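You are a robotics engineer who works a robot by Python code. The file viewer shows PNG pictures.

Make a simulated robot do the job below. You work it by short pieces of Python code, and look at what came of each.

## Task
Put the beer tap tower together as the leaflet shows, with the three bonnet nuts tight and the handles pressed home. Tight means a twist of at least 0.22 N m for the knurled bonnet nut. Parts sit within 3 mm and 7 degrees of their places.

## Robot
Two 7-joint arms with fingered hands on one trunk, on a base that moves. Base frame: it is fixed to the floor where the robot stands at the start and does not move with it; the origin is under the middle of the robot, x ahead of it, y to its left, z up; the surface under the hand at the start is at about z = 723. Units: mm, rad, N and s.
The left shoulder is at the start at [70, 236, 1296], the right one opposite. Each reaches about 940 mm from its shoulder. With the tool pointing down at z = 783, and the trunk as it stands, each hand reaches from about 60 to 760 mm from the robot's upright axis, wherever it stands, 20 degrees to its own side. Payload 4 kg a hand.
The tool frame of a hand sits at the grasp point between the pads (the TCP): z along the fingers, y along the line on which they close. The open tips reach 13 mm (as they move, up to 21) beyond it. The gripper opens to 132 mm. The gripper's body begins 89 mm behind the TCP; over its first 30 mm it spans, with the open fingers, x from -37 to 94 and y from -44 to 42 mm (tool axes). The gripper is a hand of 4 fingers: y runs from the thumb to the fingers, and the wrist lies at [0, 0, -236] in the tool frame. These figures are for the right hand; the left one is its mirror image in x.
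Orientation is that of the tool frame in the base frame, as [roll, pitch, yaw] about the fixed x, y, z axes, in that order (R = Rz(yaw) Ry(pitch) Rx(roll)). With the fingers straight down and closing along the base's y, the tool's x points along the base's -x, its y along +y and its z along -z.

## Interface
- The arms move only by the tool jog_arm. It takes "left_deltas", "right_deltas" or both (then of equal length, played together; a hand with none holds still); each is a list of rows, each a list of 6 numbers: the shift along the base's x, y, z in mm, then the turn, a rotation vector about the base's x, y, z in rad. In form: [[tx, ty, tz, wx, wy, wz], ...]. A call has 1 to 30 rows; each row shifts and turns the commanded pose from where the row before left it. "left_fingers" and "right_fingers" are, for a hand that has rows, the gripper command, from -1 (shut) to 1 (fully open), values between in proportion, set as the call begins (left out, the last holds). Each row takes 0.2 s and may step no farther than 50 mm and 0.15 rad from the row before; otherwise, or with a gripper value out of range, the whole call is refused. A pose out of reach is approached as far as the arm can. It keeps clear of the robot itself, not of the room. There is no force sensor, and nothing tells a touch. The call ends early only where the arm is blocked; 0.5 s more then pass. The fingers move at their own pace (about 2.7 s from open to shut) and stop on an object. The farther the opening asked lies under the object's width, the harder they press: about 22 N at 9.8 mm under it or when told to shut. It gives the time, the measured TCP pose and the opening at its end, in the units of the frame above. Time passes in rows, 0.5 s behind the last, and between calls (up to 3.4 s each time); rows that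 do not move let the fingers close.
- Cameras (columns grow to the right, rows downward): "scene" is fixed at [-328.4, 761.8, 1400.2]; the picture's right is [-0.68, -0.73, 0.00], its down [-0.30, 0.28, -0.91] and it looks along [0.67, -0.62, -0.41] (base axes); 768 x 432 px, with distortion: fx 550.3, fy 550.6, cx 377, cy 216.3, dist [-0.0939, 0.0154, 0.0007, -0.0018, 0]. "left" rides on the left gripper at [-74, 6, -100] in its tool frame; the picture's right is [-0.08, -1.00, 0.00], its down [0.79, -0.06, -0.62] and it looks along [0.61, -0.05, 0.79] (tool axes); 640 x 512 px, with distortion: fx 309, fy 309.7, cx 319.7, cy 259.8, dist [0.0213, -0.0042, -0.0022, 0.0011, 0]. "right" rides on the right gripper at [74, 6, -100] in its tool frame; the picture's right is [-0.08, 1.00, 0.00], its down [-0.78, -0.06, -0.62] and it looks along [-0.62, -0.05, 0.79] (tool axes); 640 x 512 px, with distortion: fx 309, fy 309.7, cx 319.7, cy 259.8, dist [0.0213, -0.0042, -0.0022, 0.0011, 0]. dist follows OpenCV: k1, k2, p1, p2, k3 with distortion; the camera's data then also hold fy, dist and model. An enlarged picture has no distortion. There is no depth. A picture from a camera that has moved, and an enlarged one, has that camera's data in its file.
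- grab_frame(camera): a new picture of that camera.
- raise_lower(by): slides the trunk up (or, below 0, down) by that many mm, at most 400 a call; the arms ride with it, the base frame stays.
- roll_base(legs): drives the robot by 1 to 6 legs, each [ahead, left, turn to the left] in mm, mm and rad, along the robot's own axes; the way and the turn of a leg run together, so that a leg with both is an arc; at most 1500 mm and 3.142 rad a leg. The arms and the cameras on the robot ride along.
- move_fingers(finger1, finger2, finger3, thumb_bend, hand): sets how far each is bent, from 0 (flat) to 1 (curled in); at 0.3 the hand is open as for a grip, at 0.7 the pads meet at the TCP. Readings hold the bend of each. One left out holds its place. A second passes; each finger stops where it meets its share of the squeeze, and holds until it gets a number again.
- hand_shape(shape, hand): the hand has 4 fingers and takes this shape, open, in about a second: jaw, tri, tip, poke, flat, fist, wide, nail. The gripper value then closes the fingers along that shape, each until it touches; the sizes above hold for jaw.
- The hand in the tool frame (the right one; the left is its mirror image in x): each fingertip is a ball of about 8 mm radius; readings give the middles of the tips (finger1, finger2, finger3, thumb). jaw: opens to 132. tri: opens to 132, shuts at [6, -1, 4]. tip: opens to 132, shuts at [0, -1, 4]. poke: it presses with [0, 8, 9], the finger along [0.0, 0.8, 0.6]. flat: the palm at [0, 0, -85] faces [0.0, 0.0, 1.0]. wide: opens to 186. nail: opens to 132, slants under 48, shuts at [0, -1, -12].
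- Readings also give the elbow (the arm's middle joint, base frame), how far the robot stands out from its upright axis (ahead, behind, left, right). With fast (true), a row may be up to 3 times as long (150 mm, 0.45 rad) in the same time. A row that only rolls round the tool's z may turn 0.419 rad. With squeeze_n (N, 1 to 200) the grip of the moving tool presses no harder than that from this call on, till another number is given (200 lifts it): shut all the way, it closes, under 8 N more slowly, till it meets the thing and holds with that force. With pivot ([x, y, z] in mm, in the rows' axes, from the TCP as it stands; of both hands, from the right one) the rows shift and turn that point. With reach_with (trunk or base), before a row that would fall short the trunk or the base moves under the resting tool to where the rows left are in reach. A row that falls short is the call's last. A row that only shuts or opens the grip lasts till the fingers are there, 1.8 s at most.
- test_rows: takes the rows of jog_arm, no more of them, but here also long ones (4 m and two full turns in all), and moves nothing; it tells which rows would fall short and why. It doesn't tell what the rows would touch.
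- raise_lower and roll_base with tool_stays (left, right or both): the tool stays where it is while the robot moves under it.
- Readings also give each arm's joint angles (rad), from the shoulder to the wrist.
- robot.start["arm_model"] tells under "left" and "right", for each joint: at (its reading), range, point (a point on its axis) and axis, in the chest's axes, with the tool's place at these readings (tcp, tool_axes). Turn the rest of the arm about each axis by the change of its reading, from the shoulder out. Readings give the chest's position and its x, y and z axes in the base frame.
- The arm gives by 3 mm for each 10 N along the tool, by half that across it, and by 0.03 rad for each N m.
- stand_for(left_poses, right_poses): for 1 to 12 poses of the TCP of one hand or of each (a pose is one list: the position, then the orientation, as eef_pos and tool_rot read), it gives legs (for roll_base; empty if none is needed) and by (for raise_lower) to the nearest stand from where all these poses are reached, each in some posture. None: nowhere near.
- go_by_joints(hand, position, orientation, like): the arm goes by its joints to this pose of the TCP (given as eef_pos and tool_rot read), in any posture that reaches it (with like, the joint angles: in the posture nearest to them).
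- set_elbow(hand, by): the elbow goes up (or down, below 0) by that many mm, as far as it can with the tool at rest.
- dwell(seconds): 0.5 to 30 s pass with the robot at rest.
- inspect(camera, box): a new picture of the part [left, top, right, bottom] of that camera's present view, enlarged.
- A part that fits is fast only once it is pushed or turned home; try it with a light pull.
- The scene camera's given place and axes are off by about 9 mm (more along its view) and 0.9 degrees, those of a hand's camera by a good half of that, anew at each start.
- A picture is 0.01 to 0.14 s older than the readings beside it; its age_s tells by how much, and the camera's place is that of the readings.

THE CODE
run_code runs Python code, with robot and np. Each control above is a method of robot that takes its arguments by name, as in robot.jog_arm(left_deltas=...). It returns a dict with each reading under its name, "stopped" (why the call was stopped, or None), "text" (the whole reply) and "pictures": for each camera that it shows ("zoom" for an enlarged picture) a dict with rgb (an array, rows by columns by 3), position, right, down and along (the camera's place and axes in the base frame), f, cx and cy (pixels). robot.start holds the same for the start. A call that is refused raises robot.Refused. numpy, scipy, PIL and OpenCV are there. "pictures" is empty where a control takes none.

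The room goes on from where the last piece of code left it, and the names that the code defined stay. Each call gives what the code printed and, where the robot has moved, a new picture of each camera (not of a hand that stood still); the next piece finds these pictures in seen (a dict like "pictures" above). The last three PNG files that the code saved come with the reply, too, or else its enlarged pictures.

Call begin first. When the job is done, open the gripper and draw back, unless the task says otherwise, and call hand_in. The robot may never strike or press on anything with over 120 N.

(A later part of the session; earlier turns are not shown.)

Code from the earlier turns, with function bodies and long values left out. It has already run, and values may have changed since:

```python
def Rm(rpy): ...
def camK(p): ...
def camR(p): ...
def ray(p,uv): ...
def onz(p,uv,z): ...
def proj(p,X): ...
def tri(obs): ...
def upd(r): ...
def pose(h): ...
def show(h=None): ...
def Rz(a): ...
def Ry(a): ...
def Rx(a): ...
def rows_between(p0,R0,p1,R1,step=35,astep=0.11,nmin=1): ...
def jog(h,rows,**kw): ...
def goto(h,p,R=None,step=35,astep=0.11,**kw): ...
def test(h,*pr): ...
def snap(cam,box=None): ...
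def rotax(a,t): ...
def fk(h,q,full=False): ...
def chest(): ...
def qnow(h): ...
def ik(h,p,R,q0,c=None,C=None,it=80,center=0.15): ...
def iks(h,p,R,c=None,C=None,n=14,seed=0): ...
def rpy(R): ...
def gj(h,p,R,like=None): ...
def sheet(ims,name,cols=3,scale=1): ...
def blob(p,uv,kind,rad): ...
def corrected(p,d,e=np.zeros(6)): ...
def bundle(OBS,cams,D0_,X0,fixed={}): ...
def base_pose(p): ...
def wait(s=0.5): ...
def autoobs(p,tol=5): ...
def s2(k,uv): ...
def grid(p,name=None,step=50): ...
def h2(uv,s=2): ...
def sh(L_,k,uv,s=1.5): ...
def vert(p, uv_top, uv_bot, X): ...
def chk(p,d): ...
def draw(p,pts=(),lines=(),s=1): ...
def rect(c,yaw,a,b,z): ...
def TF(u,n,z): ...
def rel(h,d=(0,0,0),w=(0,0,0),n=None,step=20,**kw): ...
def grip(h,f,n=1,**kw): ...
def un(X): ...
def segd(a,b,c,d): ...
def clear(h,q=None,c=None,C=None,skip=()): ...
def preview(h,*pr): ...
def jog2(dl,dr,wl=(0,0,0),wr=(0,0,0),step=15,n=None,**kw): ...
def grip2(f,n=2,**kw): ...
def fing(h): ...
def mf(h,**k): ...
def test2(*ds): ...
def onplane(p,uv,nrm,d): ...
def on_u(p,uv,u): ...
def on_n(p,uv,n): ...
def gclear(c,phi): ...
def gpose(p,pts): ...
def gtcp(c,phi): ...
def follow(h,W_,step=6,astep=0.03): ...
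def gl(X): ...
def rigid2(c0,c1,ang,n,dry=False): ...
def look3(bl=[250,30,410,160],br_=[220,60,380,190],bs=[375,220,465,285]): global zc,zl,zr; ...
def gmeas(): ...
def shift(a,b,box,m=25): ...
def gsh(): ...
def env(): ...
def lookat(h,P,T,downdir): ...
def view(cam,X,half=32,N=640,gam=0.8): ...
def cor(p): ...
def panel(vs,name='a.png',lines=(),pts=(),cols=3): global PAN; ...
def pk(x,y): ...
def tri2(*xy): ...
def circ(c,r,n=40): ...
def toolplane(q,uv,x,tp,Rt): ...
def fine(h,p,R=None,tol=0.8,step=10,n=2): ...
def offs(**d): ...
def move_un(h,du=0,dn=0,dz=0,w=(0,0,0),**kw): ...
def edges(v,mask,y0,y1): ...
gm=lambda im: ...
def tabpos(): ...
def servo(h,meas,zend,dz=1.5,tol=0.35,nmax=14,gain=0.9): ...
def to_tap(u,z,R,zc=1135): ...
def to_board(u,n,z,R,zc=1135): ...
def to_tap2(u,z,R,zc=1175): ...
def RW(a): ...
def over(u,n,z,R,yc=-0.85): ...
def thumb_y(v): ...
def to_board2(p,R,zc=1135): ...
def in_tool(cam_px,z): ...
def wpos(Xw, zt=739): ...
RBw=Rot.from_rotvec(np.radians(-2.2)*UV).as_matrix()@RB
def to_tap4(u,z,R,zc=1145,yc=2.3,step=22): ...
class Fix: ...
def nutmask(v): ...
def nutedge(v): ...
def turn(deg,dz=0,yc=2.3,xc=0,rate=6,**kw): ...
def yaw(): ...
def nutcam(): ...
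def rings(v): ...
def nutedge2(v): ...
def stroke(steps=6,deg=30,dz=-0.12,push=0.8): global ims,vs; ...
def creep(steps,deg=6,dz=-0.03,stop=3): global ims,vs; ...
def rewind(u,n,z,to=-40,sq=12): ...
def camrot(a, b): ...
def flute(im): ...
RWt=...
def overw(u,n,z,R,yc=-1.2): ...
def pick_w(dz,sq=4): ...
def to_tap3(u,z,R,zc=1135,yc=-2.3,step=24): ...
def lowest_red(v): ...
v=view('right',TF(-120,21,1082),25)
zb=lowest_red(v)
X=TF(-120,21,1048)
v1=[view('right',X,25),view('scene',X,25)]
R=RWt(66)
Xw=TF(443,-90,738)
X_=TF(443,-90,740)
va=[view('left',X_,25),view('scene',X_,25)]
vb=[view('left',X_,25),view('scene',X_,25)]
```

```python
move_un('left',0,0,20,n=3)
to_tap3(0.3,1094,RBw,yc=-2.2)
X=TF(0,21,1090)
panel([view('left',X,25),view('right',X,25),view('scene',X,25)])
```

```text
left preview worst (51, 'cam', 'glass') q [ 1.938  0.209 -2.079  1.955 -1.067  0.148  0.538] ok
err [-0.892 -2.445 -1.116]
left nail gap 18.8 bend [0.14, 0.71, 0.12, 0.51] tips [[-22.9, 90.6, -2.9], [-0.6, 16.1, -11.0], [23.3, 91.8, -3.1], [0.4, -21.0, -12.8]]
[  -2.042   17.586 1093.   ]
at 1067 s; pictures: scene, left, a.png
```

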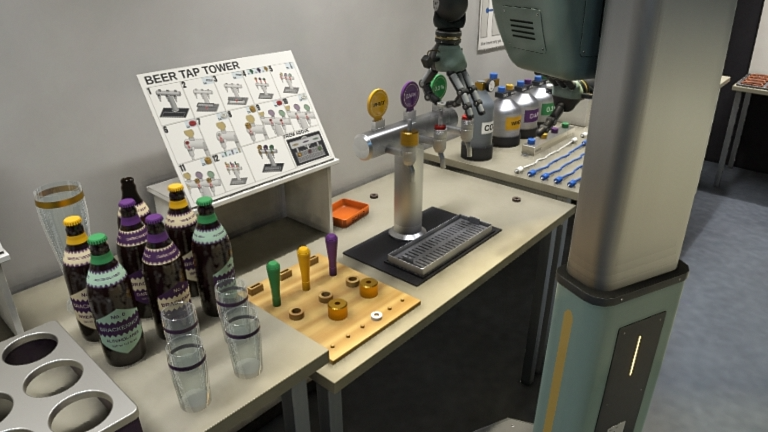

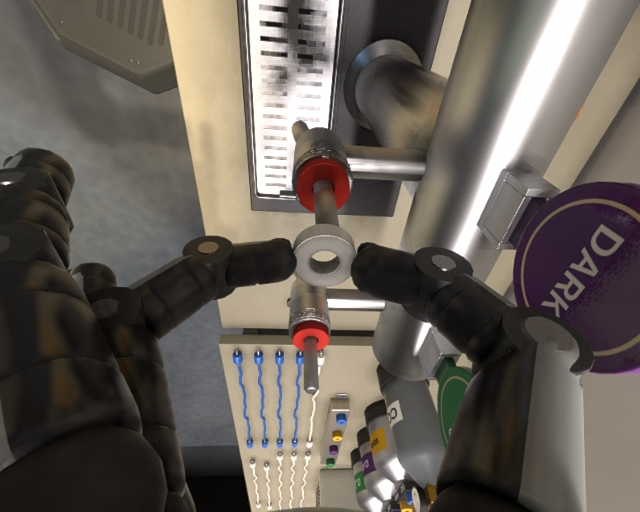

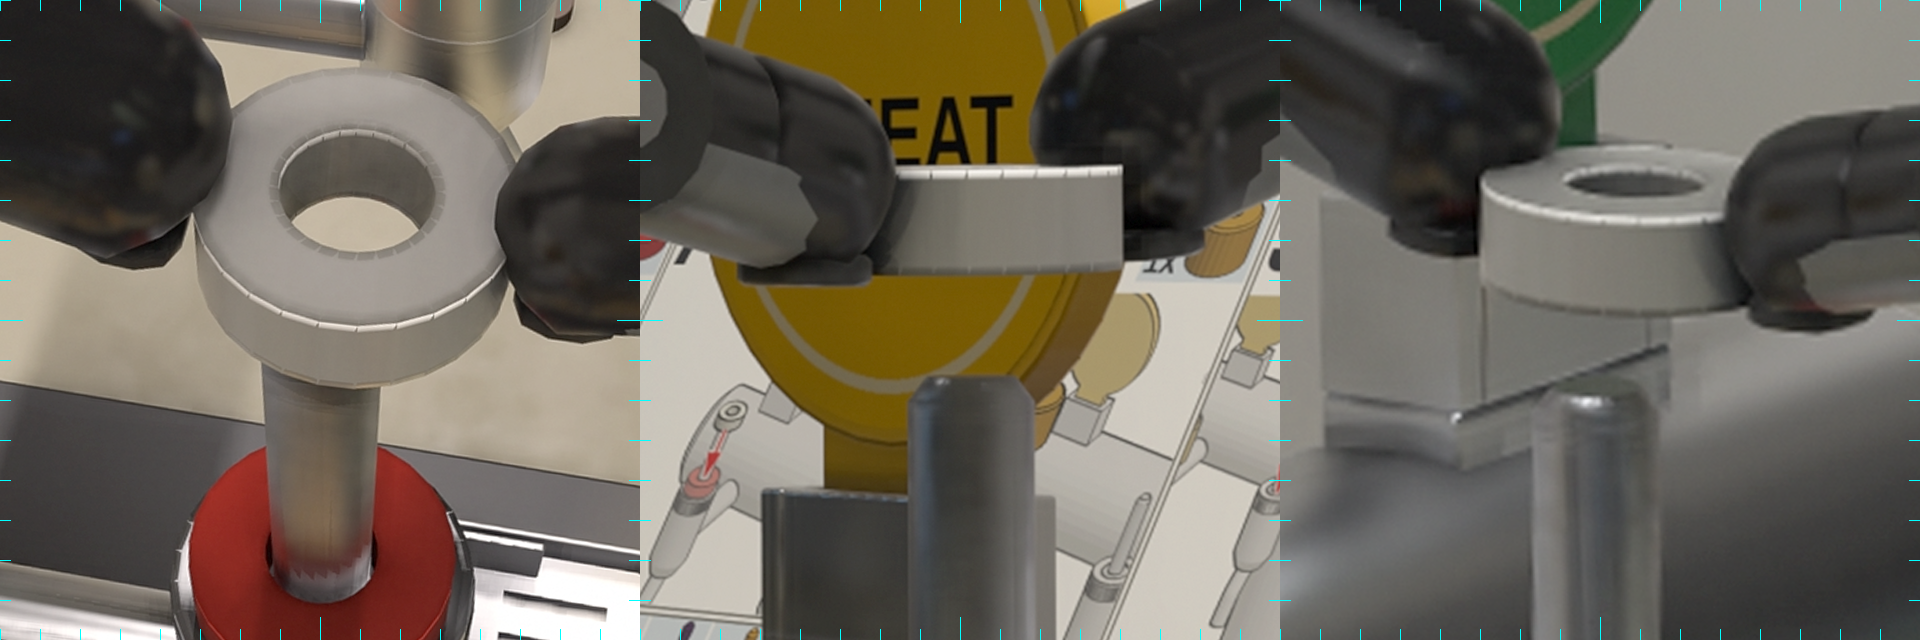

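```python
s=offs(left=32,right=-2.5,scene=38.5)
move_un('left',-s[0]*0.85,-s[1]*0.85,-5,n=5);print(un(pose('left')[0]))
panel([view('left',X,25),view('right',X,25),view('scene',X,25)])
```

```text
offset u,n [-2.174 -2.138] res [ 0.013  0.005 -0.011]
[   0.301   18.307 1089.7  ]
at 1069 s; pictures: scene, left, a.png
```

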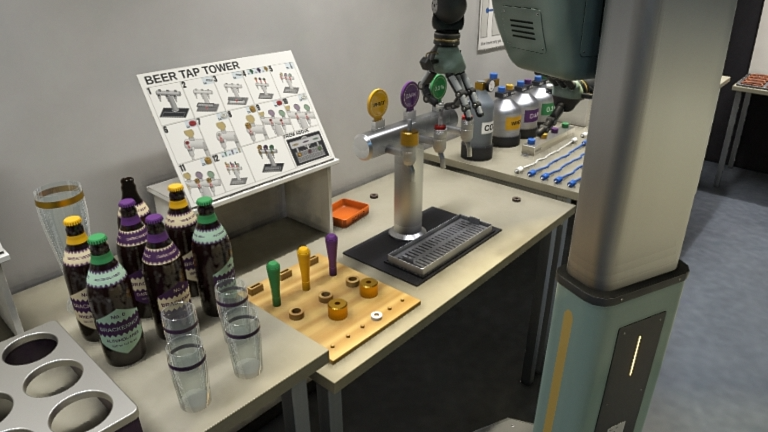

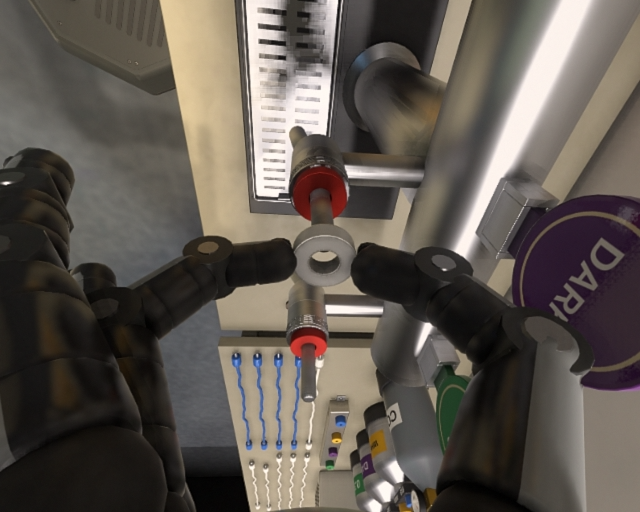

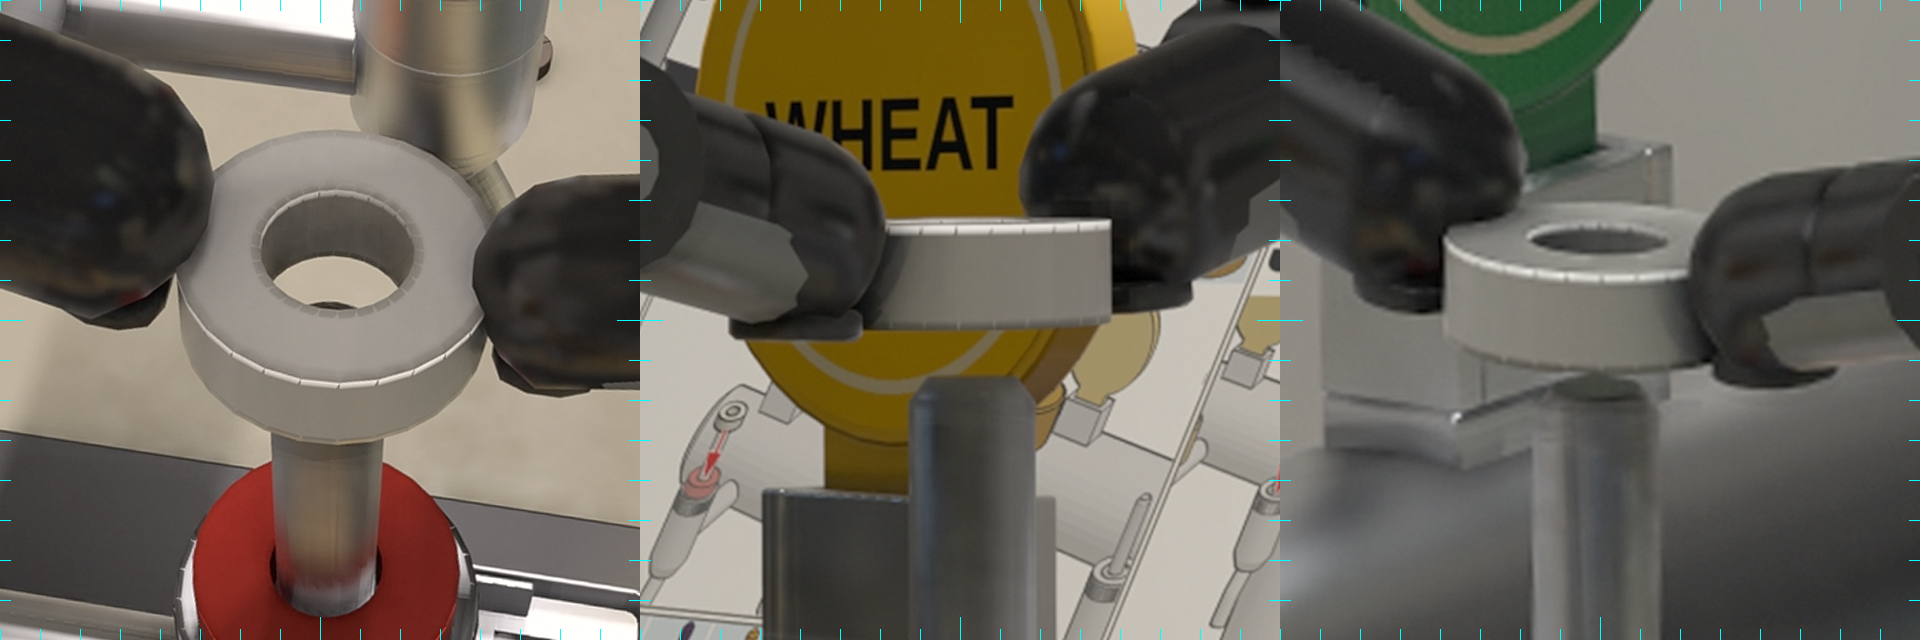

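```python
s=offs(left=7,right=-13.6,scene=1.6)
move_un('left',-s[0],-s[1],-3.5,n=3);print(un(pose('left')[0]))
panel([view('left',X,25),view('right',X,25),view('scene',X,25)])
```

```text
offset u,n [ 0.803 -0.706] res [ 0.007  0.003 -0.006]
[   0.428   18.018 1083.5  ]
at 1070 s; pictures: scene, left, a.png
```

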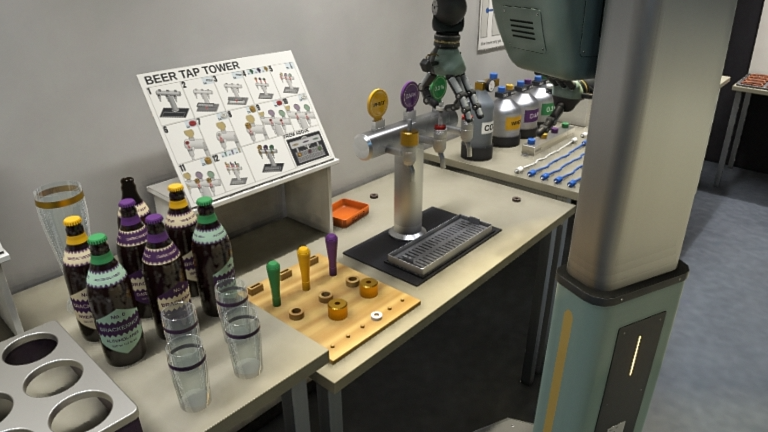

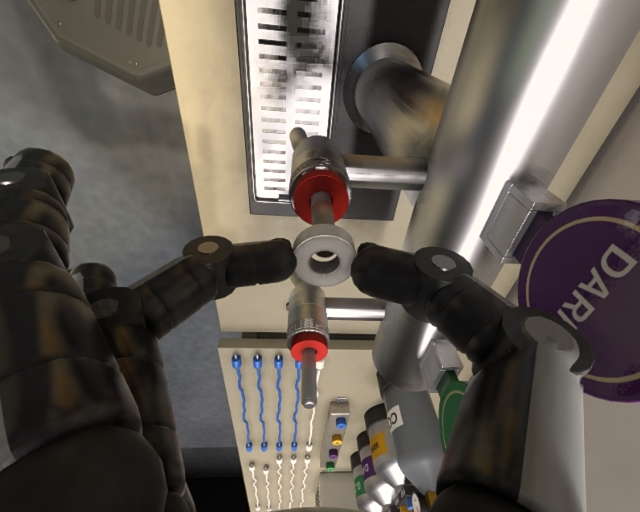

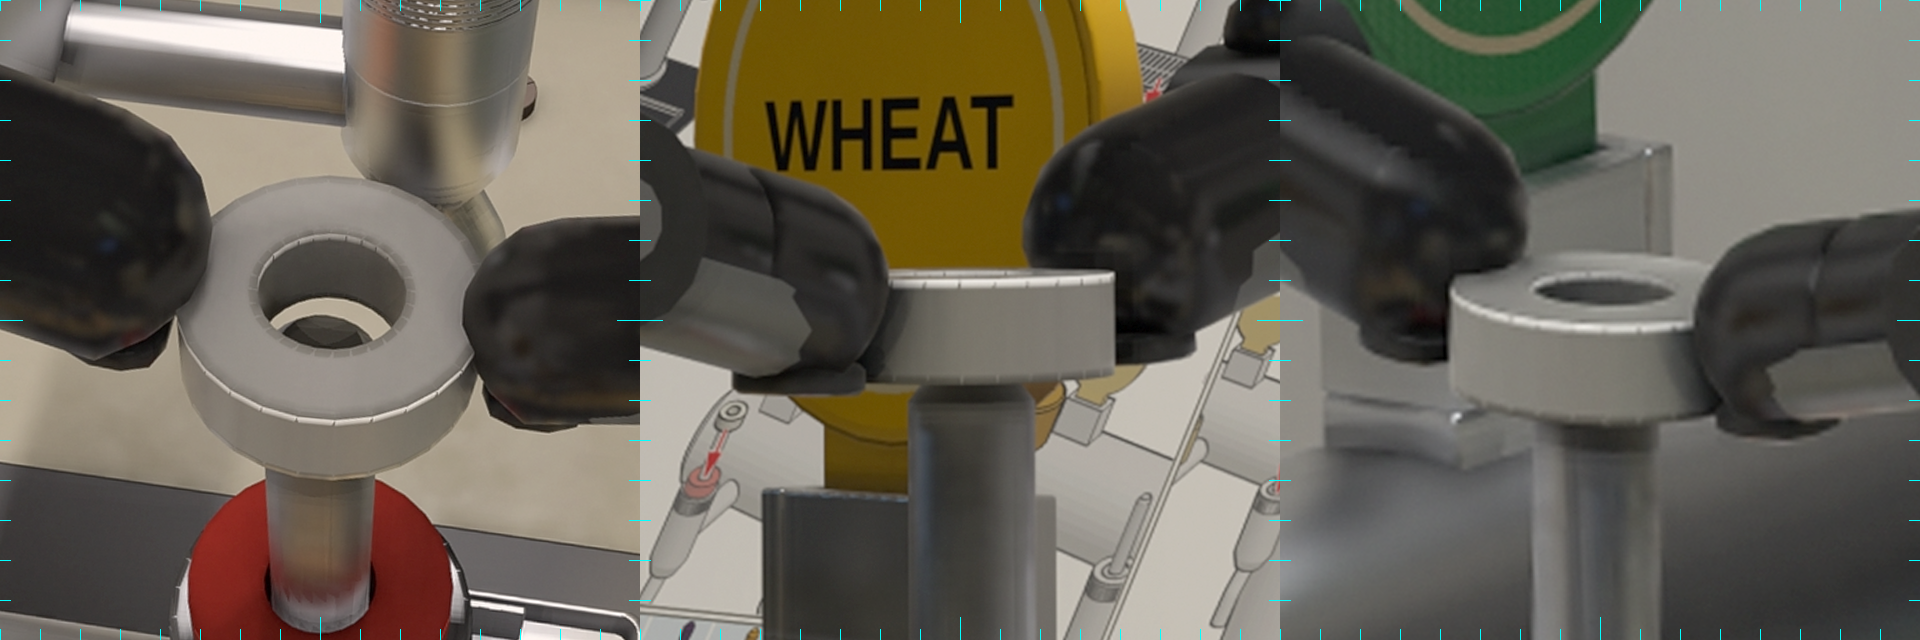

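```python
move_un('left',-0.2,0.8,-1.5,n=2);move_un('left',0,0,-9,n=7);fing('left');print(un(pose('left')[0]))
X=TF(0,21,1080)
panel([view('left',X,25),view('right',X,25),view('scene',X,25)])
```

```text
left nail gap 18.8 bend [0.14, 0.71, 0.12, 0.51] tips [[-22.9, 90.6, -2.9], [-0.6, 16.1, -11.0], [23.3, 91.8, -3.1], [0.4, -21.0, -12.8]]
[  -0.346   19.854 1075.   ]
at 1072 s; pictures: scene, left, a.png
```

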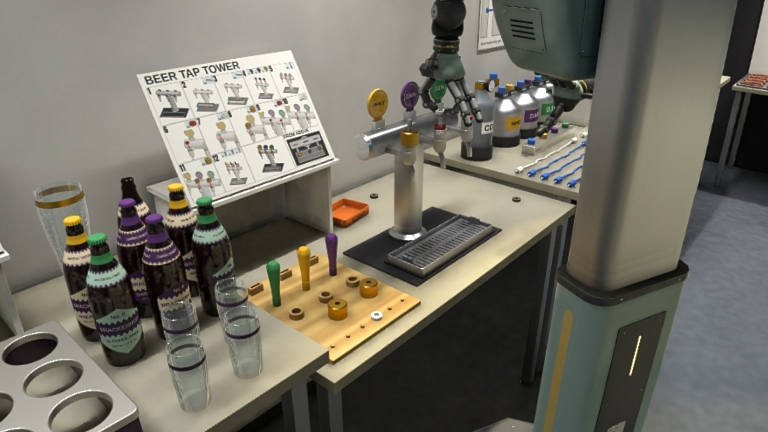

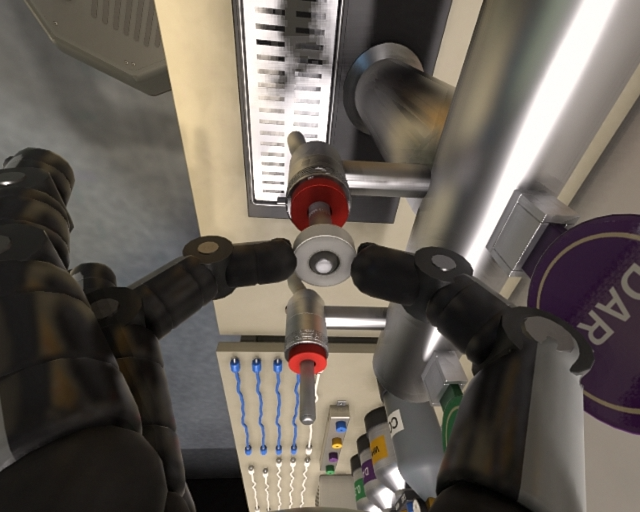

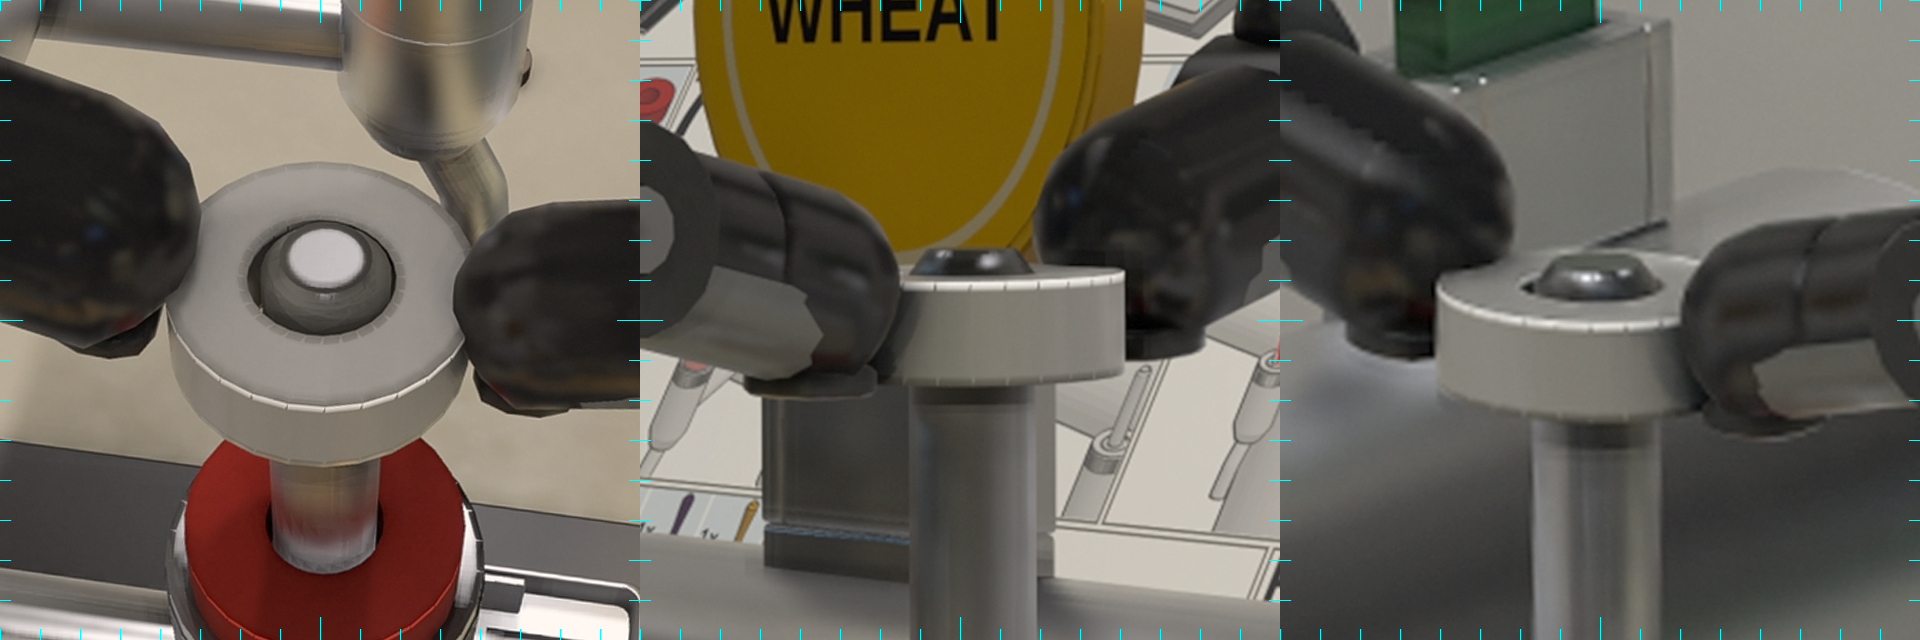

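```python
move_un('left',0,0,-27.3,n=14);wait();fing('left')
X=TF(0,21,1052)
v1=[view('right',X,25)]
grip('left',-0.47,4,squeeze_n=5)
move_un('left',0,0,70,n=6);wait()
v1+=[view('right',X,25),view('scene',X,25)]
grip('left',-0.53,2)
R=RWt(108)
to_board2(overw(357.9,-90,775,R),R)
fine('left',overw(357.9,-90,734.5,R),R)
Xw=TF(357.9,-90,738)
panel(v1+[view('left',Xw,30),view('right',Xw,30),view('right',Xw+[0,0,20],80)])
```

```text
left nail gap 18.8 bend [0.14, 0.71, 0.12, 0.51] tips [[-22.9, 90.6, -2.9], [-0.6, 16.1, -11.0], [23.3, 91.8, -3.1], [0.4, -21.0, -12.8]]
left gap 34.6 bend [0.0, 0.64, 0.03, 0.47] tips [[-22.4, 103.6, -13.2], [0.0, 26.6, -11.2], [23.4, 100.3, -8.8], [-0.2, -27.1, -11.7]] pos [503.8, -225.3, 1048.5]
left gap 30.7 bend [0.02, 0.67, 0.05, 0.5] tips [[-23.1, 102.7, -11.8], [0.2, 22.1, -10.6], [23.2, 97.6, -8.8], [-0.2, -25.3, -13.2]] pos [503.2, -225.8, 1117.2]
left preview worst (78, 'palm', 'badgeM') q [ 0.69   1.131 -1.924  1.93  -0.494 -0.648 -0.999] ok
err [-1.194  1.804 -0.934]
[360.344 -92.427 774.   ]
left err [-0.194 -1.596  1.766] [ 0.122 -0.238 -0.119]
left at [357.727 -92.369 734.1  ]
at 1092 s; pictures: scene, left, a.png
```

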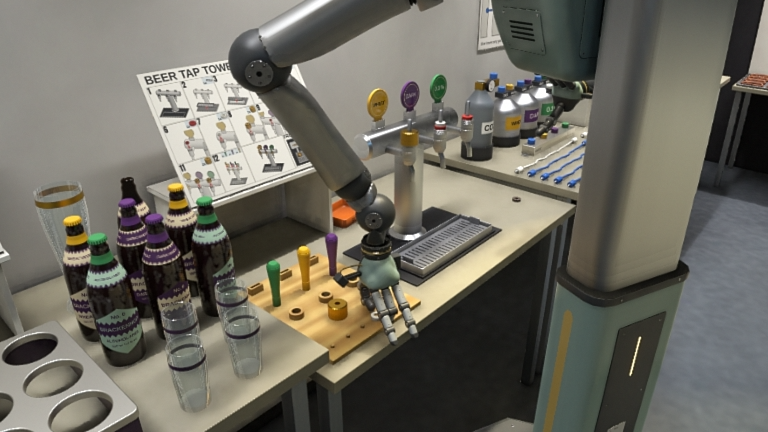

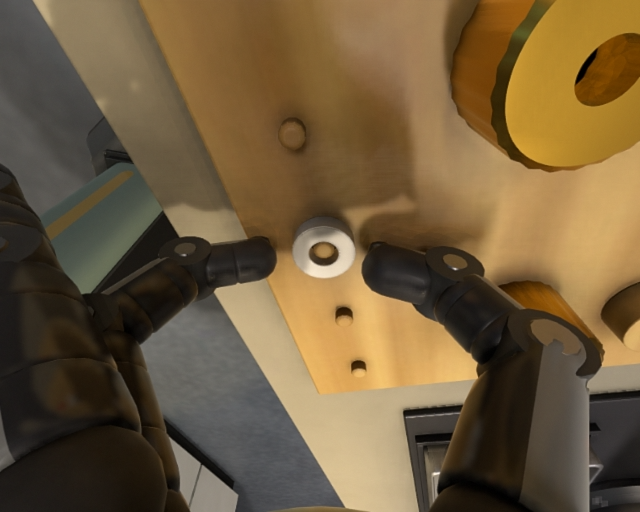

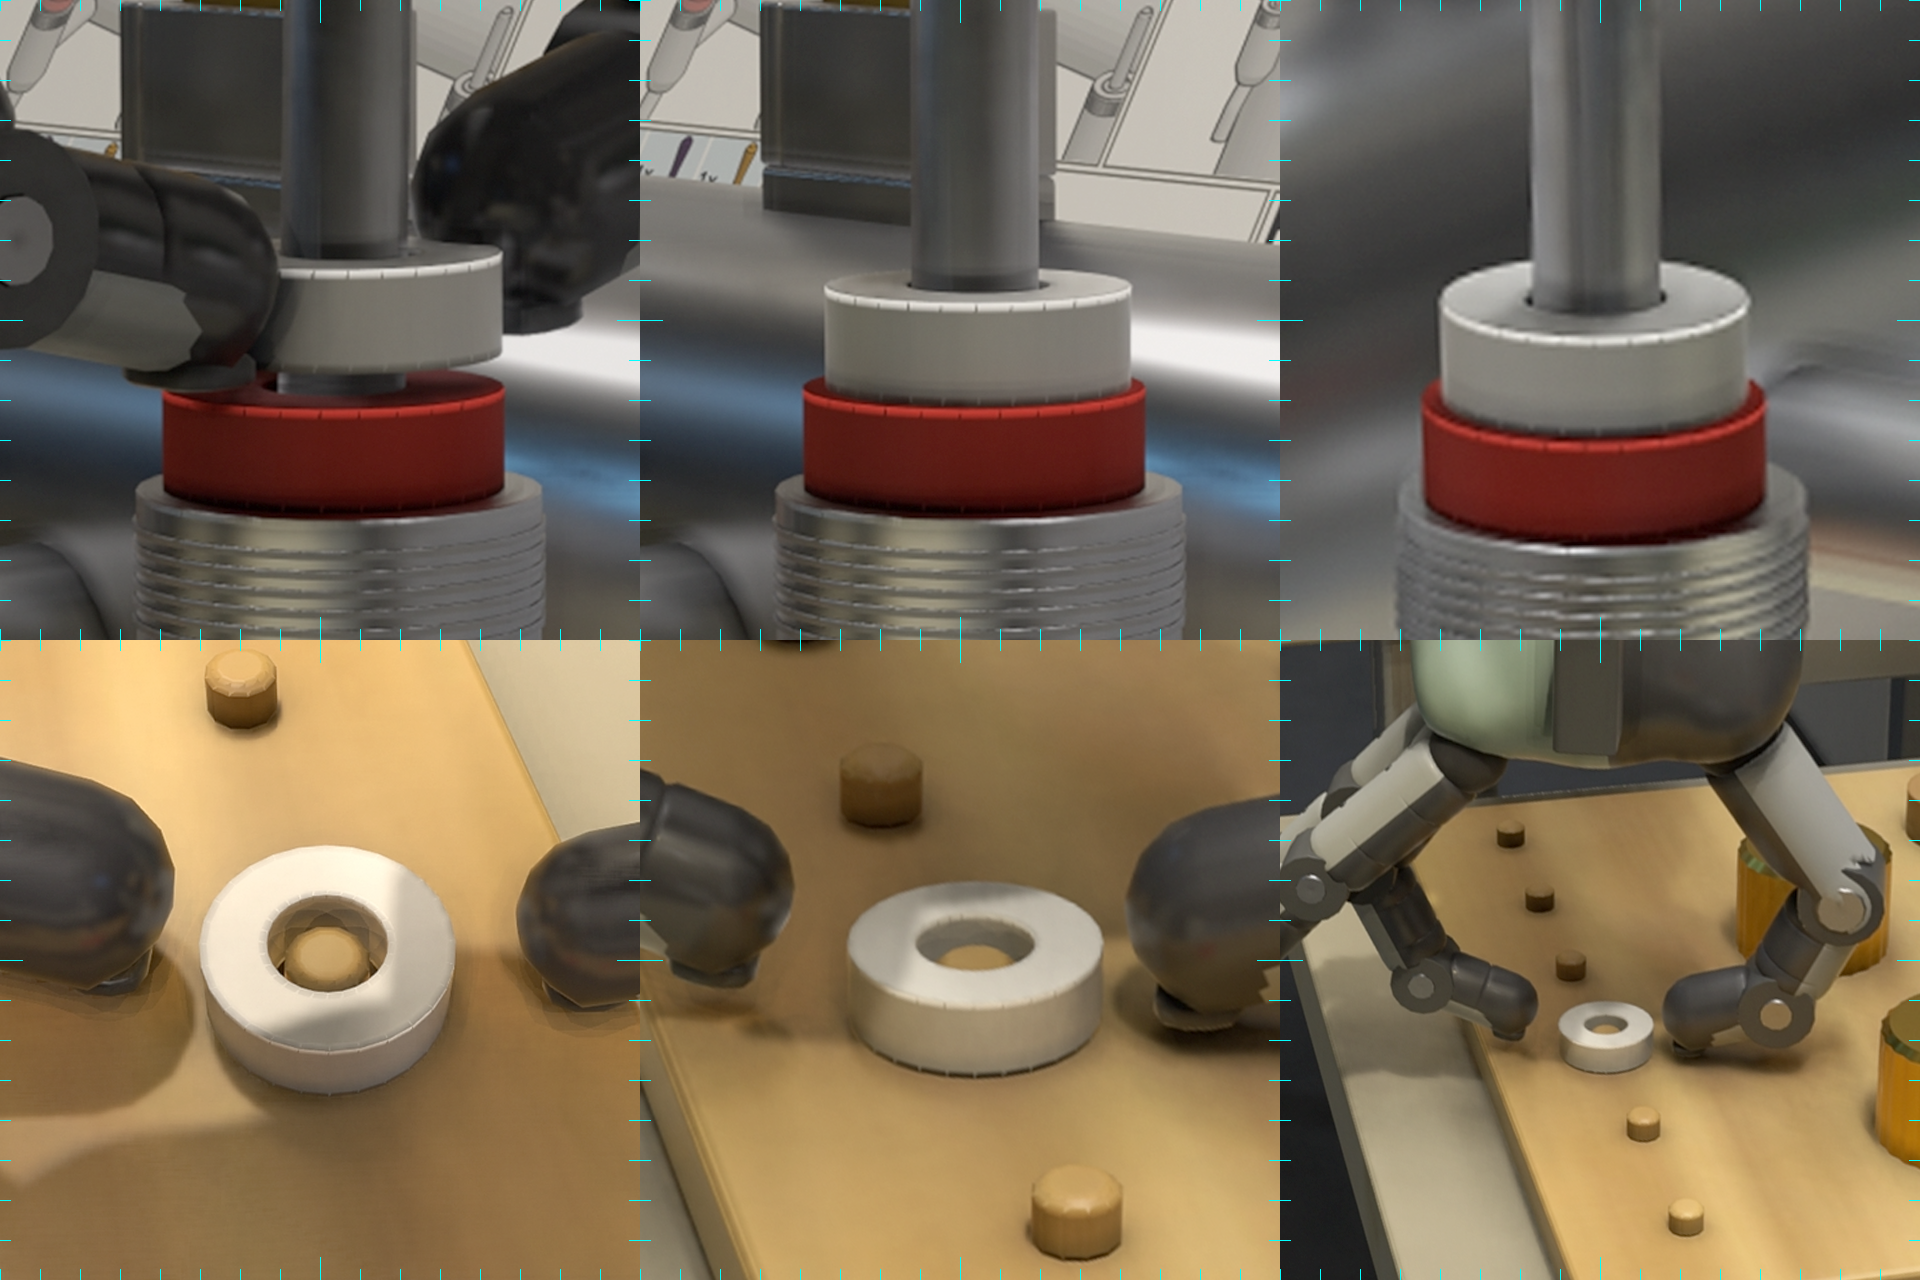

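```python
rel('left',-R[:,1]*0.8,n=1)
move_un('left',0,0,-7.2,n=5);wait();print('down',un(pose('left')[0]))
grip('left',-1,1,squeeze_n=3);wait(1.5);fing('left');print(un(pose('left')[0]))
move_un('left',0,0,5,n=2);fing('left');print(un(pose('left')[0]))
X_=TF(357.9,-90,740)
va=[view('left',X_,25),view('right',X_,25)]
wait(4);fing('left')
vb=[view('left',X_,25),view('right',X_,25)]
panel(va+vb,cols=2)
```

```text
down [357.259 -89.501 730.3  ]
left gap 22.3 bend [0.0, 0.7, 0.01, 0.52] tips [[-22.5, 102.8, -11.9], [0.4, 16.9, -9.8], [22.9, 103.6, -11.7], [0.3, -21.3, -13.5]] pos [360.6, 120.7, 730.4]
left nail gap 19.9 bend [0.13, 0.71, 0.11, 0.51] tips [[-23.1, 90.8, -2.9], [0.8, 15.8, -11.3], [23.0, 93.4, -4.3], [-0.2, -22.0, -12.9]]
[357.305 -89.998 730.   ]
left nail gap 18.9 bend [0.13, 0.71, 0.11, 0.51] tips [[-23.1, 90.8, -2.9], [0.8, 15.8, -11.3], [23.0, 93.4, -4.3], [-0.6, -21.7, -12.1]]
[357.877 -90.748 732.2  ]
left nail gap 18.6 bend [0.14, 0.7, 0.11, 0.52] tips [[-22.8, 90.1, -3.4], [-0.1, 17.6, -9.6], [23.0, 93.4, -4.3], [-0.3, -20.6, -12.6]]
at 1100 s; pictures: scene, left, a.png
```

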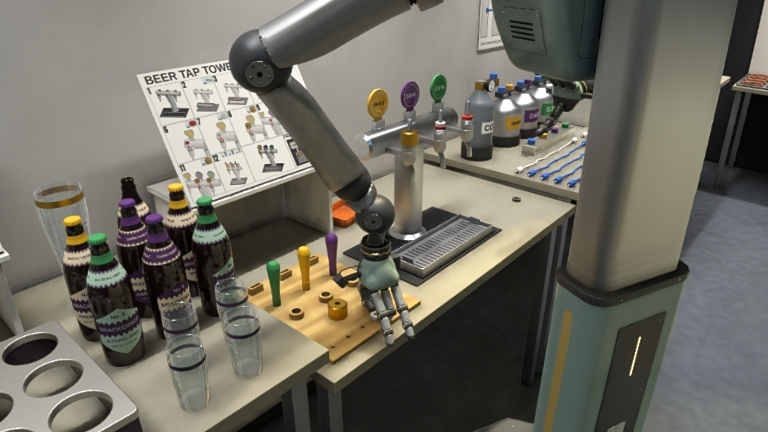

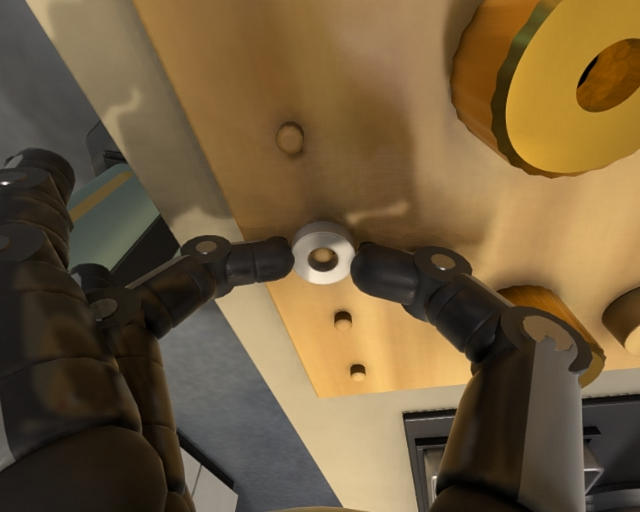

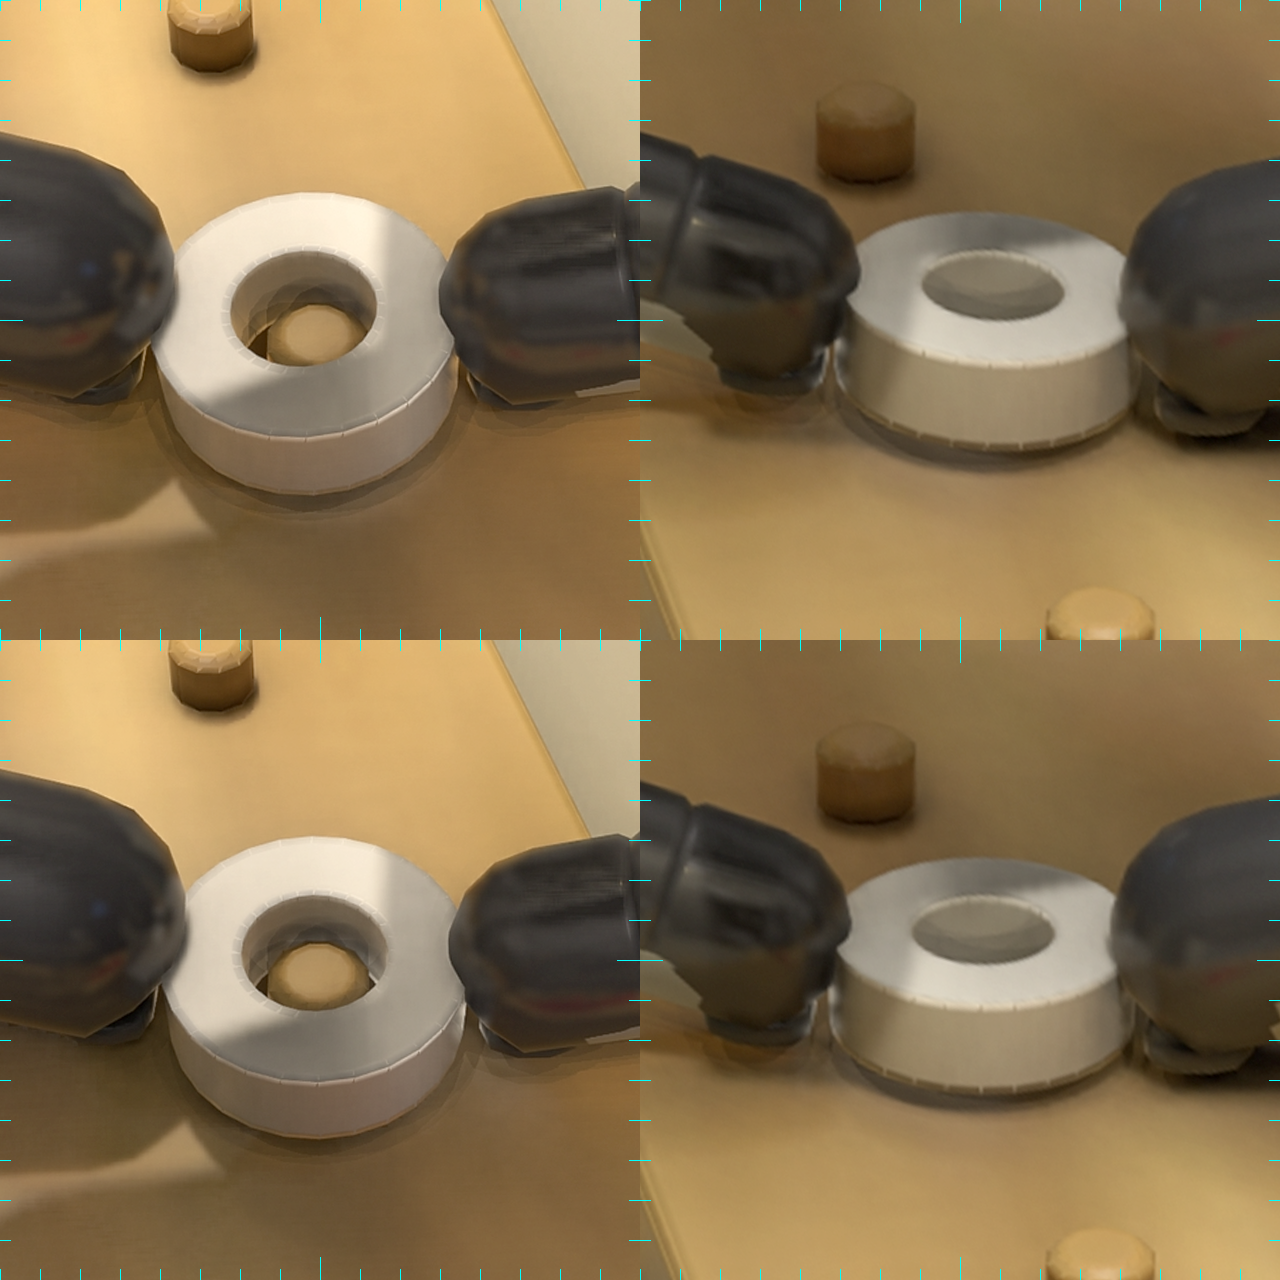

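```python
move_un('left',0,0,20,n=3)
to_tap3(-119.5,1094,RBw,yc=-2.0)
X=TF(-120,21,1090)
panel([view('left',X,25),view('right',X,25),view('scene',X,25)])
```

```text
left preview worst (58, 'palm', 'badgeR') q [ 1.895 -0.102 -2.065  1.533 -1.073  0.308  0.477] ok
err [-1.42  -1.782 -2.123]
left nail gap 18.0 bend [0.14, 0.71, 0.14, 0.52] tips [[-22.8, 90.1, -3.4], [0.1, 16.1, -9.8], [23.3, 90.9, -3.8], [-0.3, -20.6, -12.6]]
[-121.142   17.422 1091.9  ]
at 1112 s; pictures: scene, left, a.png
```

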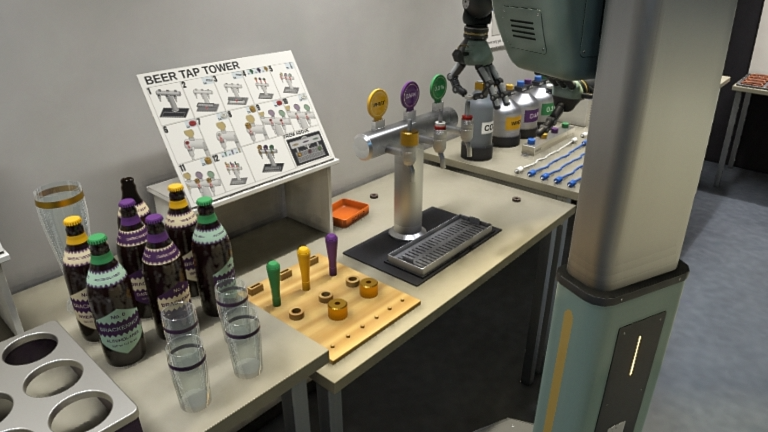

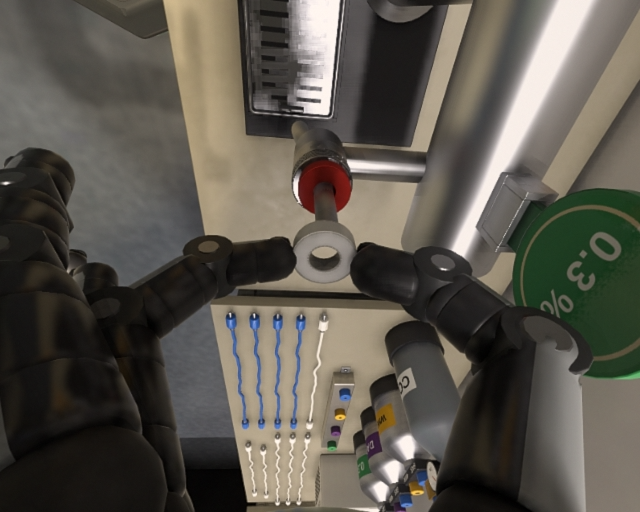

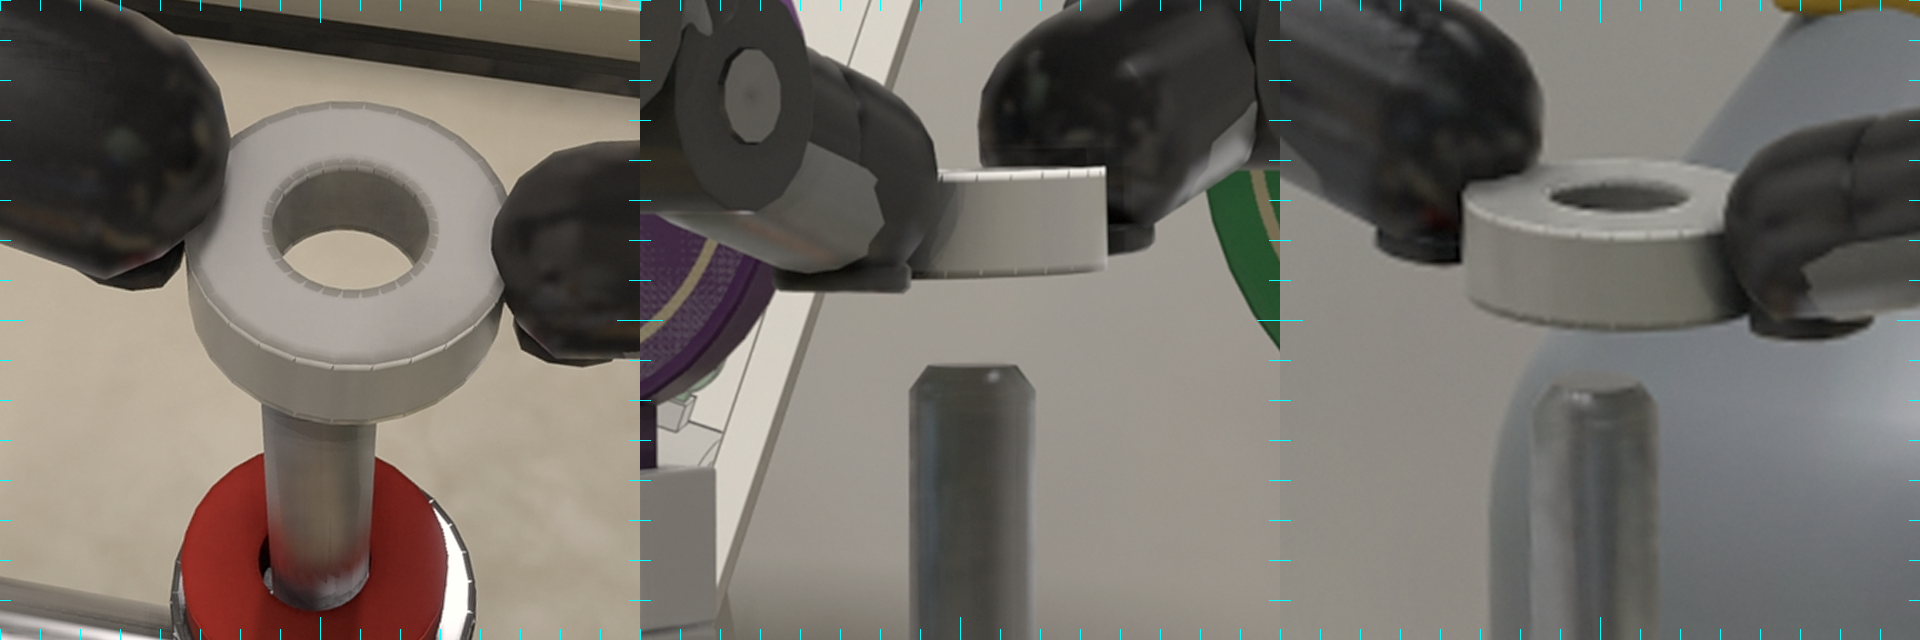

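```python
s=offs(left=28,right=-19,scene=22.6)
move_un('left',-s[0],-s[1],-5,n=5);print(un(pose('left')[0]))
panel([view('left',X,25),view('right',X,25),view('scene',X,25)])
```

```text
offset u,n [ 0.269 -2.268] res [-0.013 -0.005  0.012]
[-119.418   19.391 1088.4  ]
at 1113 s; pictures: scene, left, a.png
```

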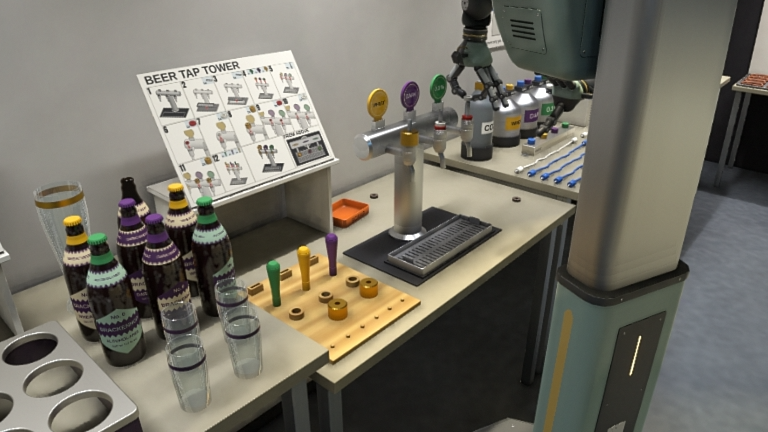

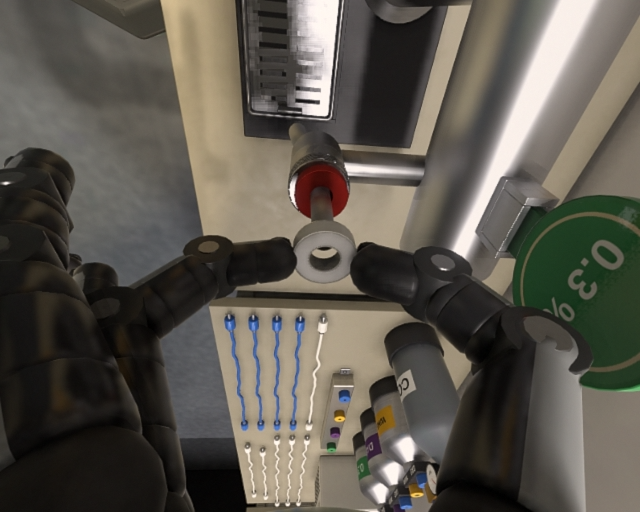

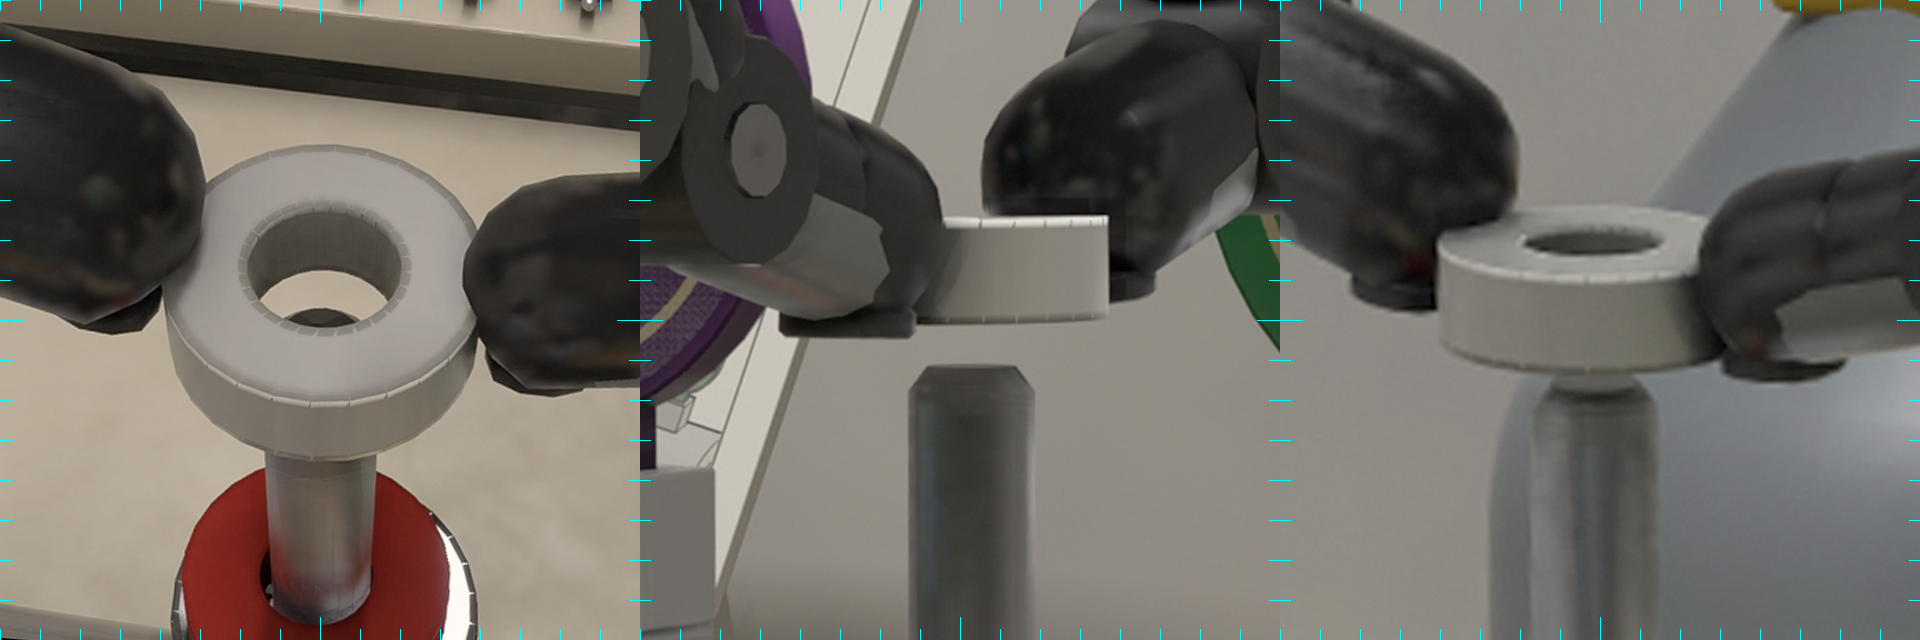

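```python
s=offs(left=3,right=-16.5,scene=-2)
move_un('left',-s[0],-s[1],-3,n=3);print(un(pose('left')[0]))
panel([view('left',X,25),view('right',X,25),view('scene',X,25)])
```

```text
offset u,n [ 1.191 -0.498] res [ 0.06   0.023 -0.055]
[-121.59    18.987 1085.7  ]
at 1114 s; pictures: scene, a.png
```

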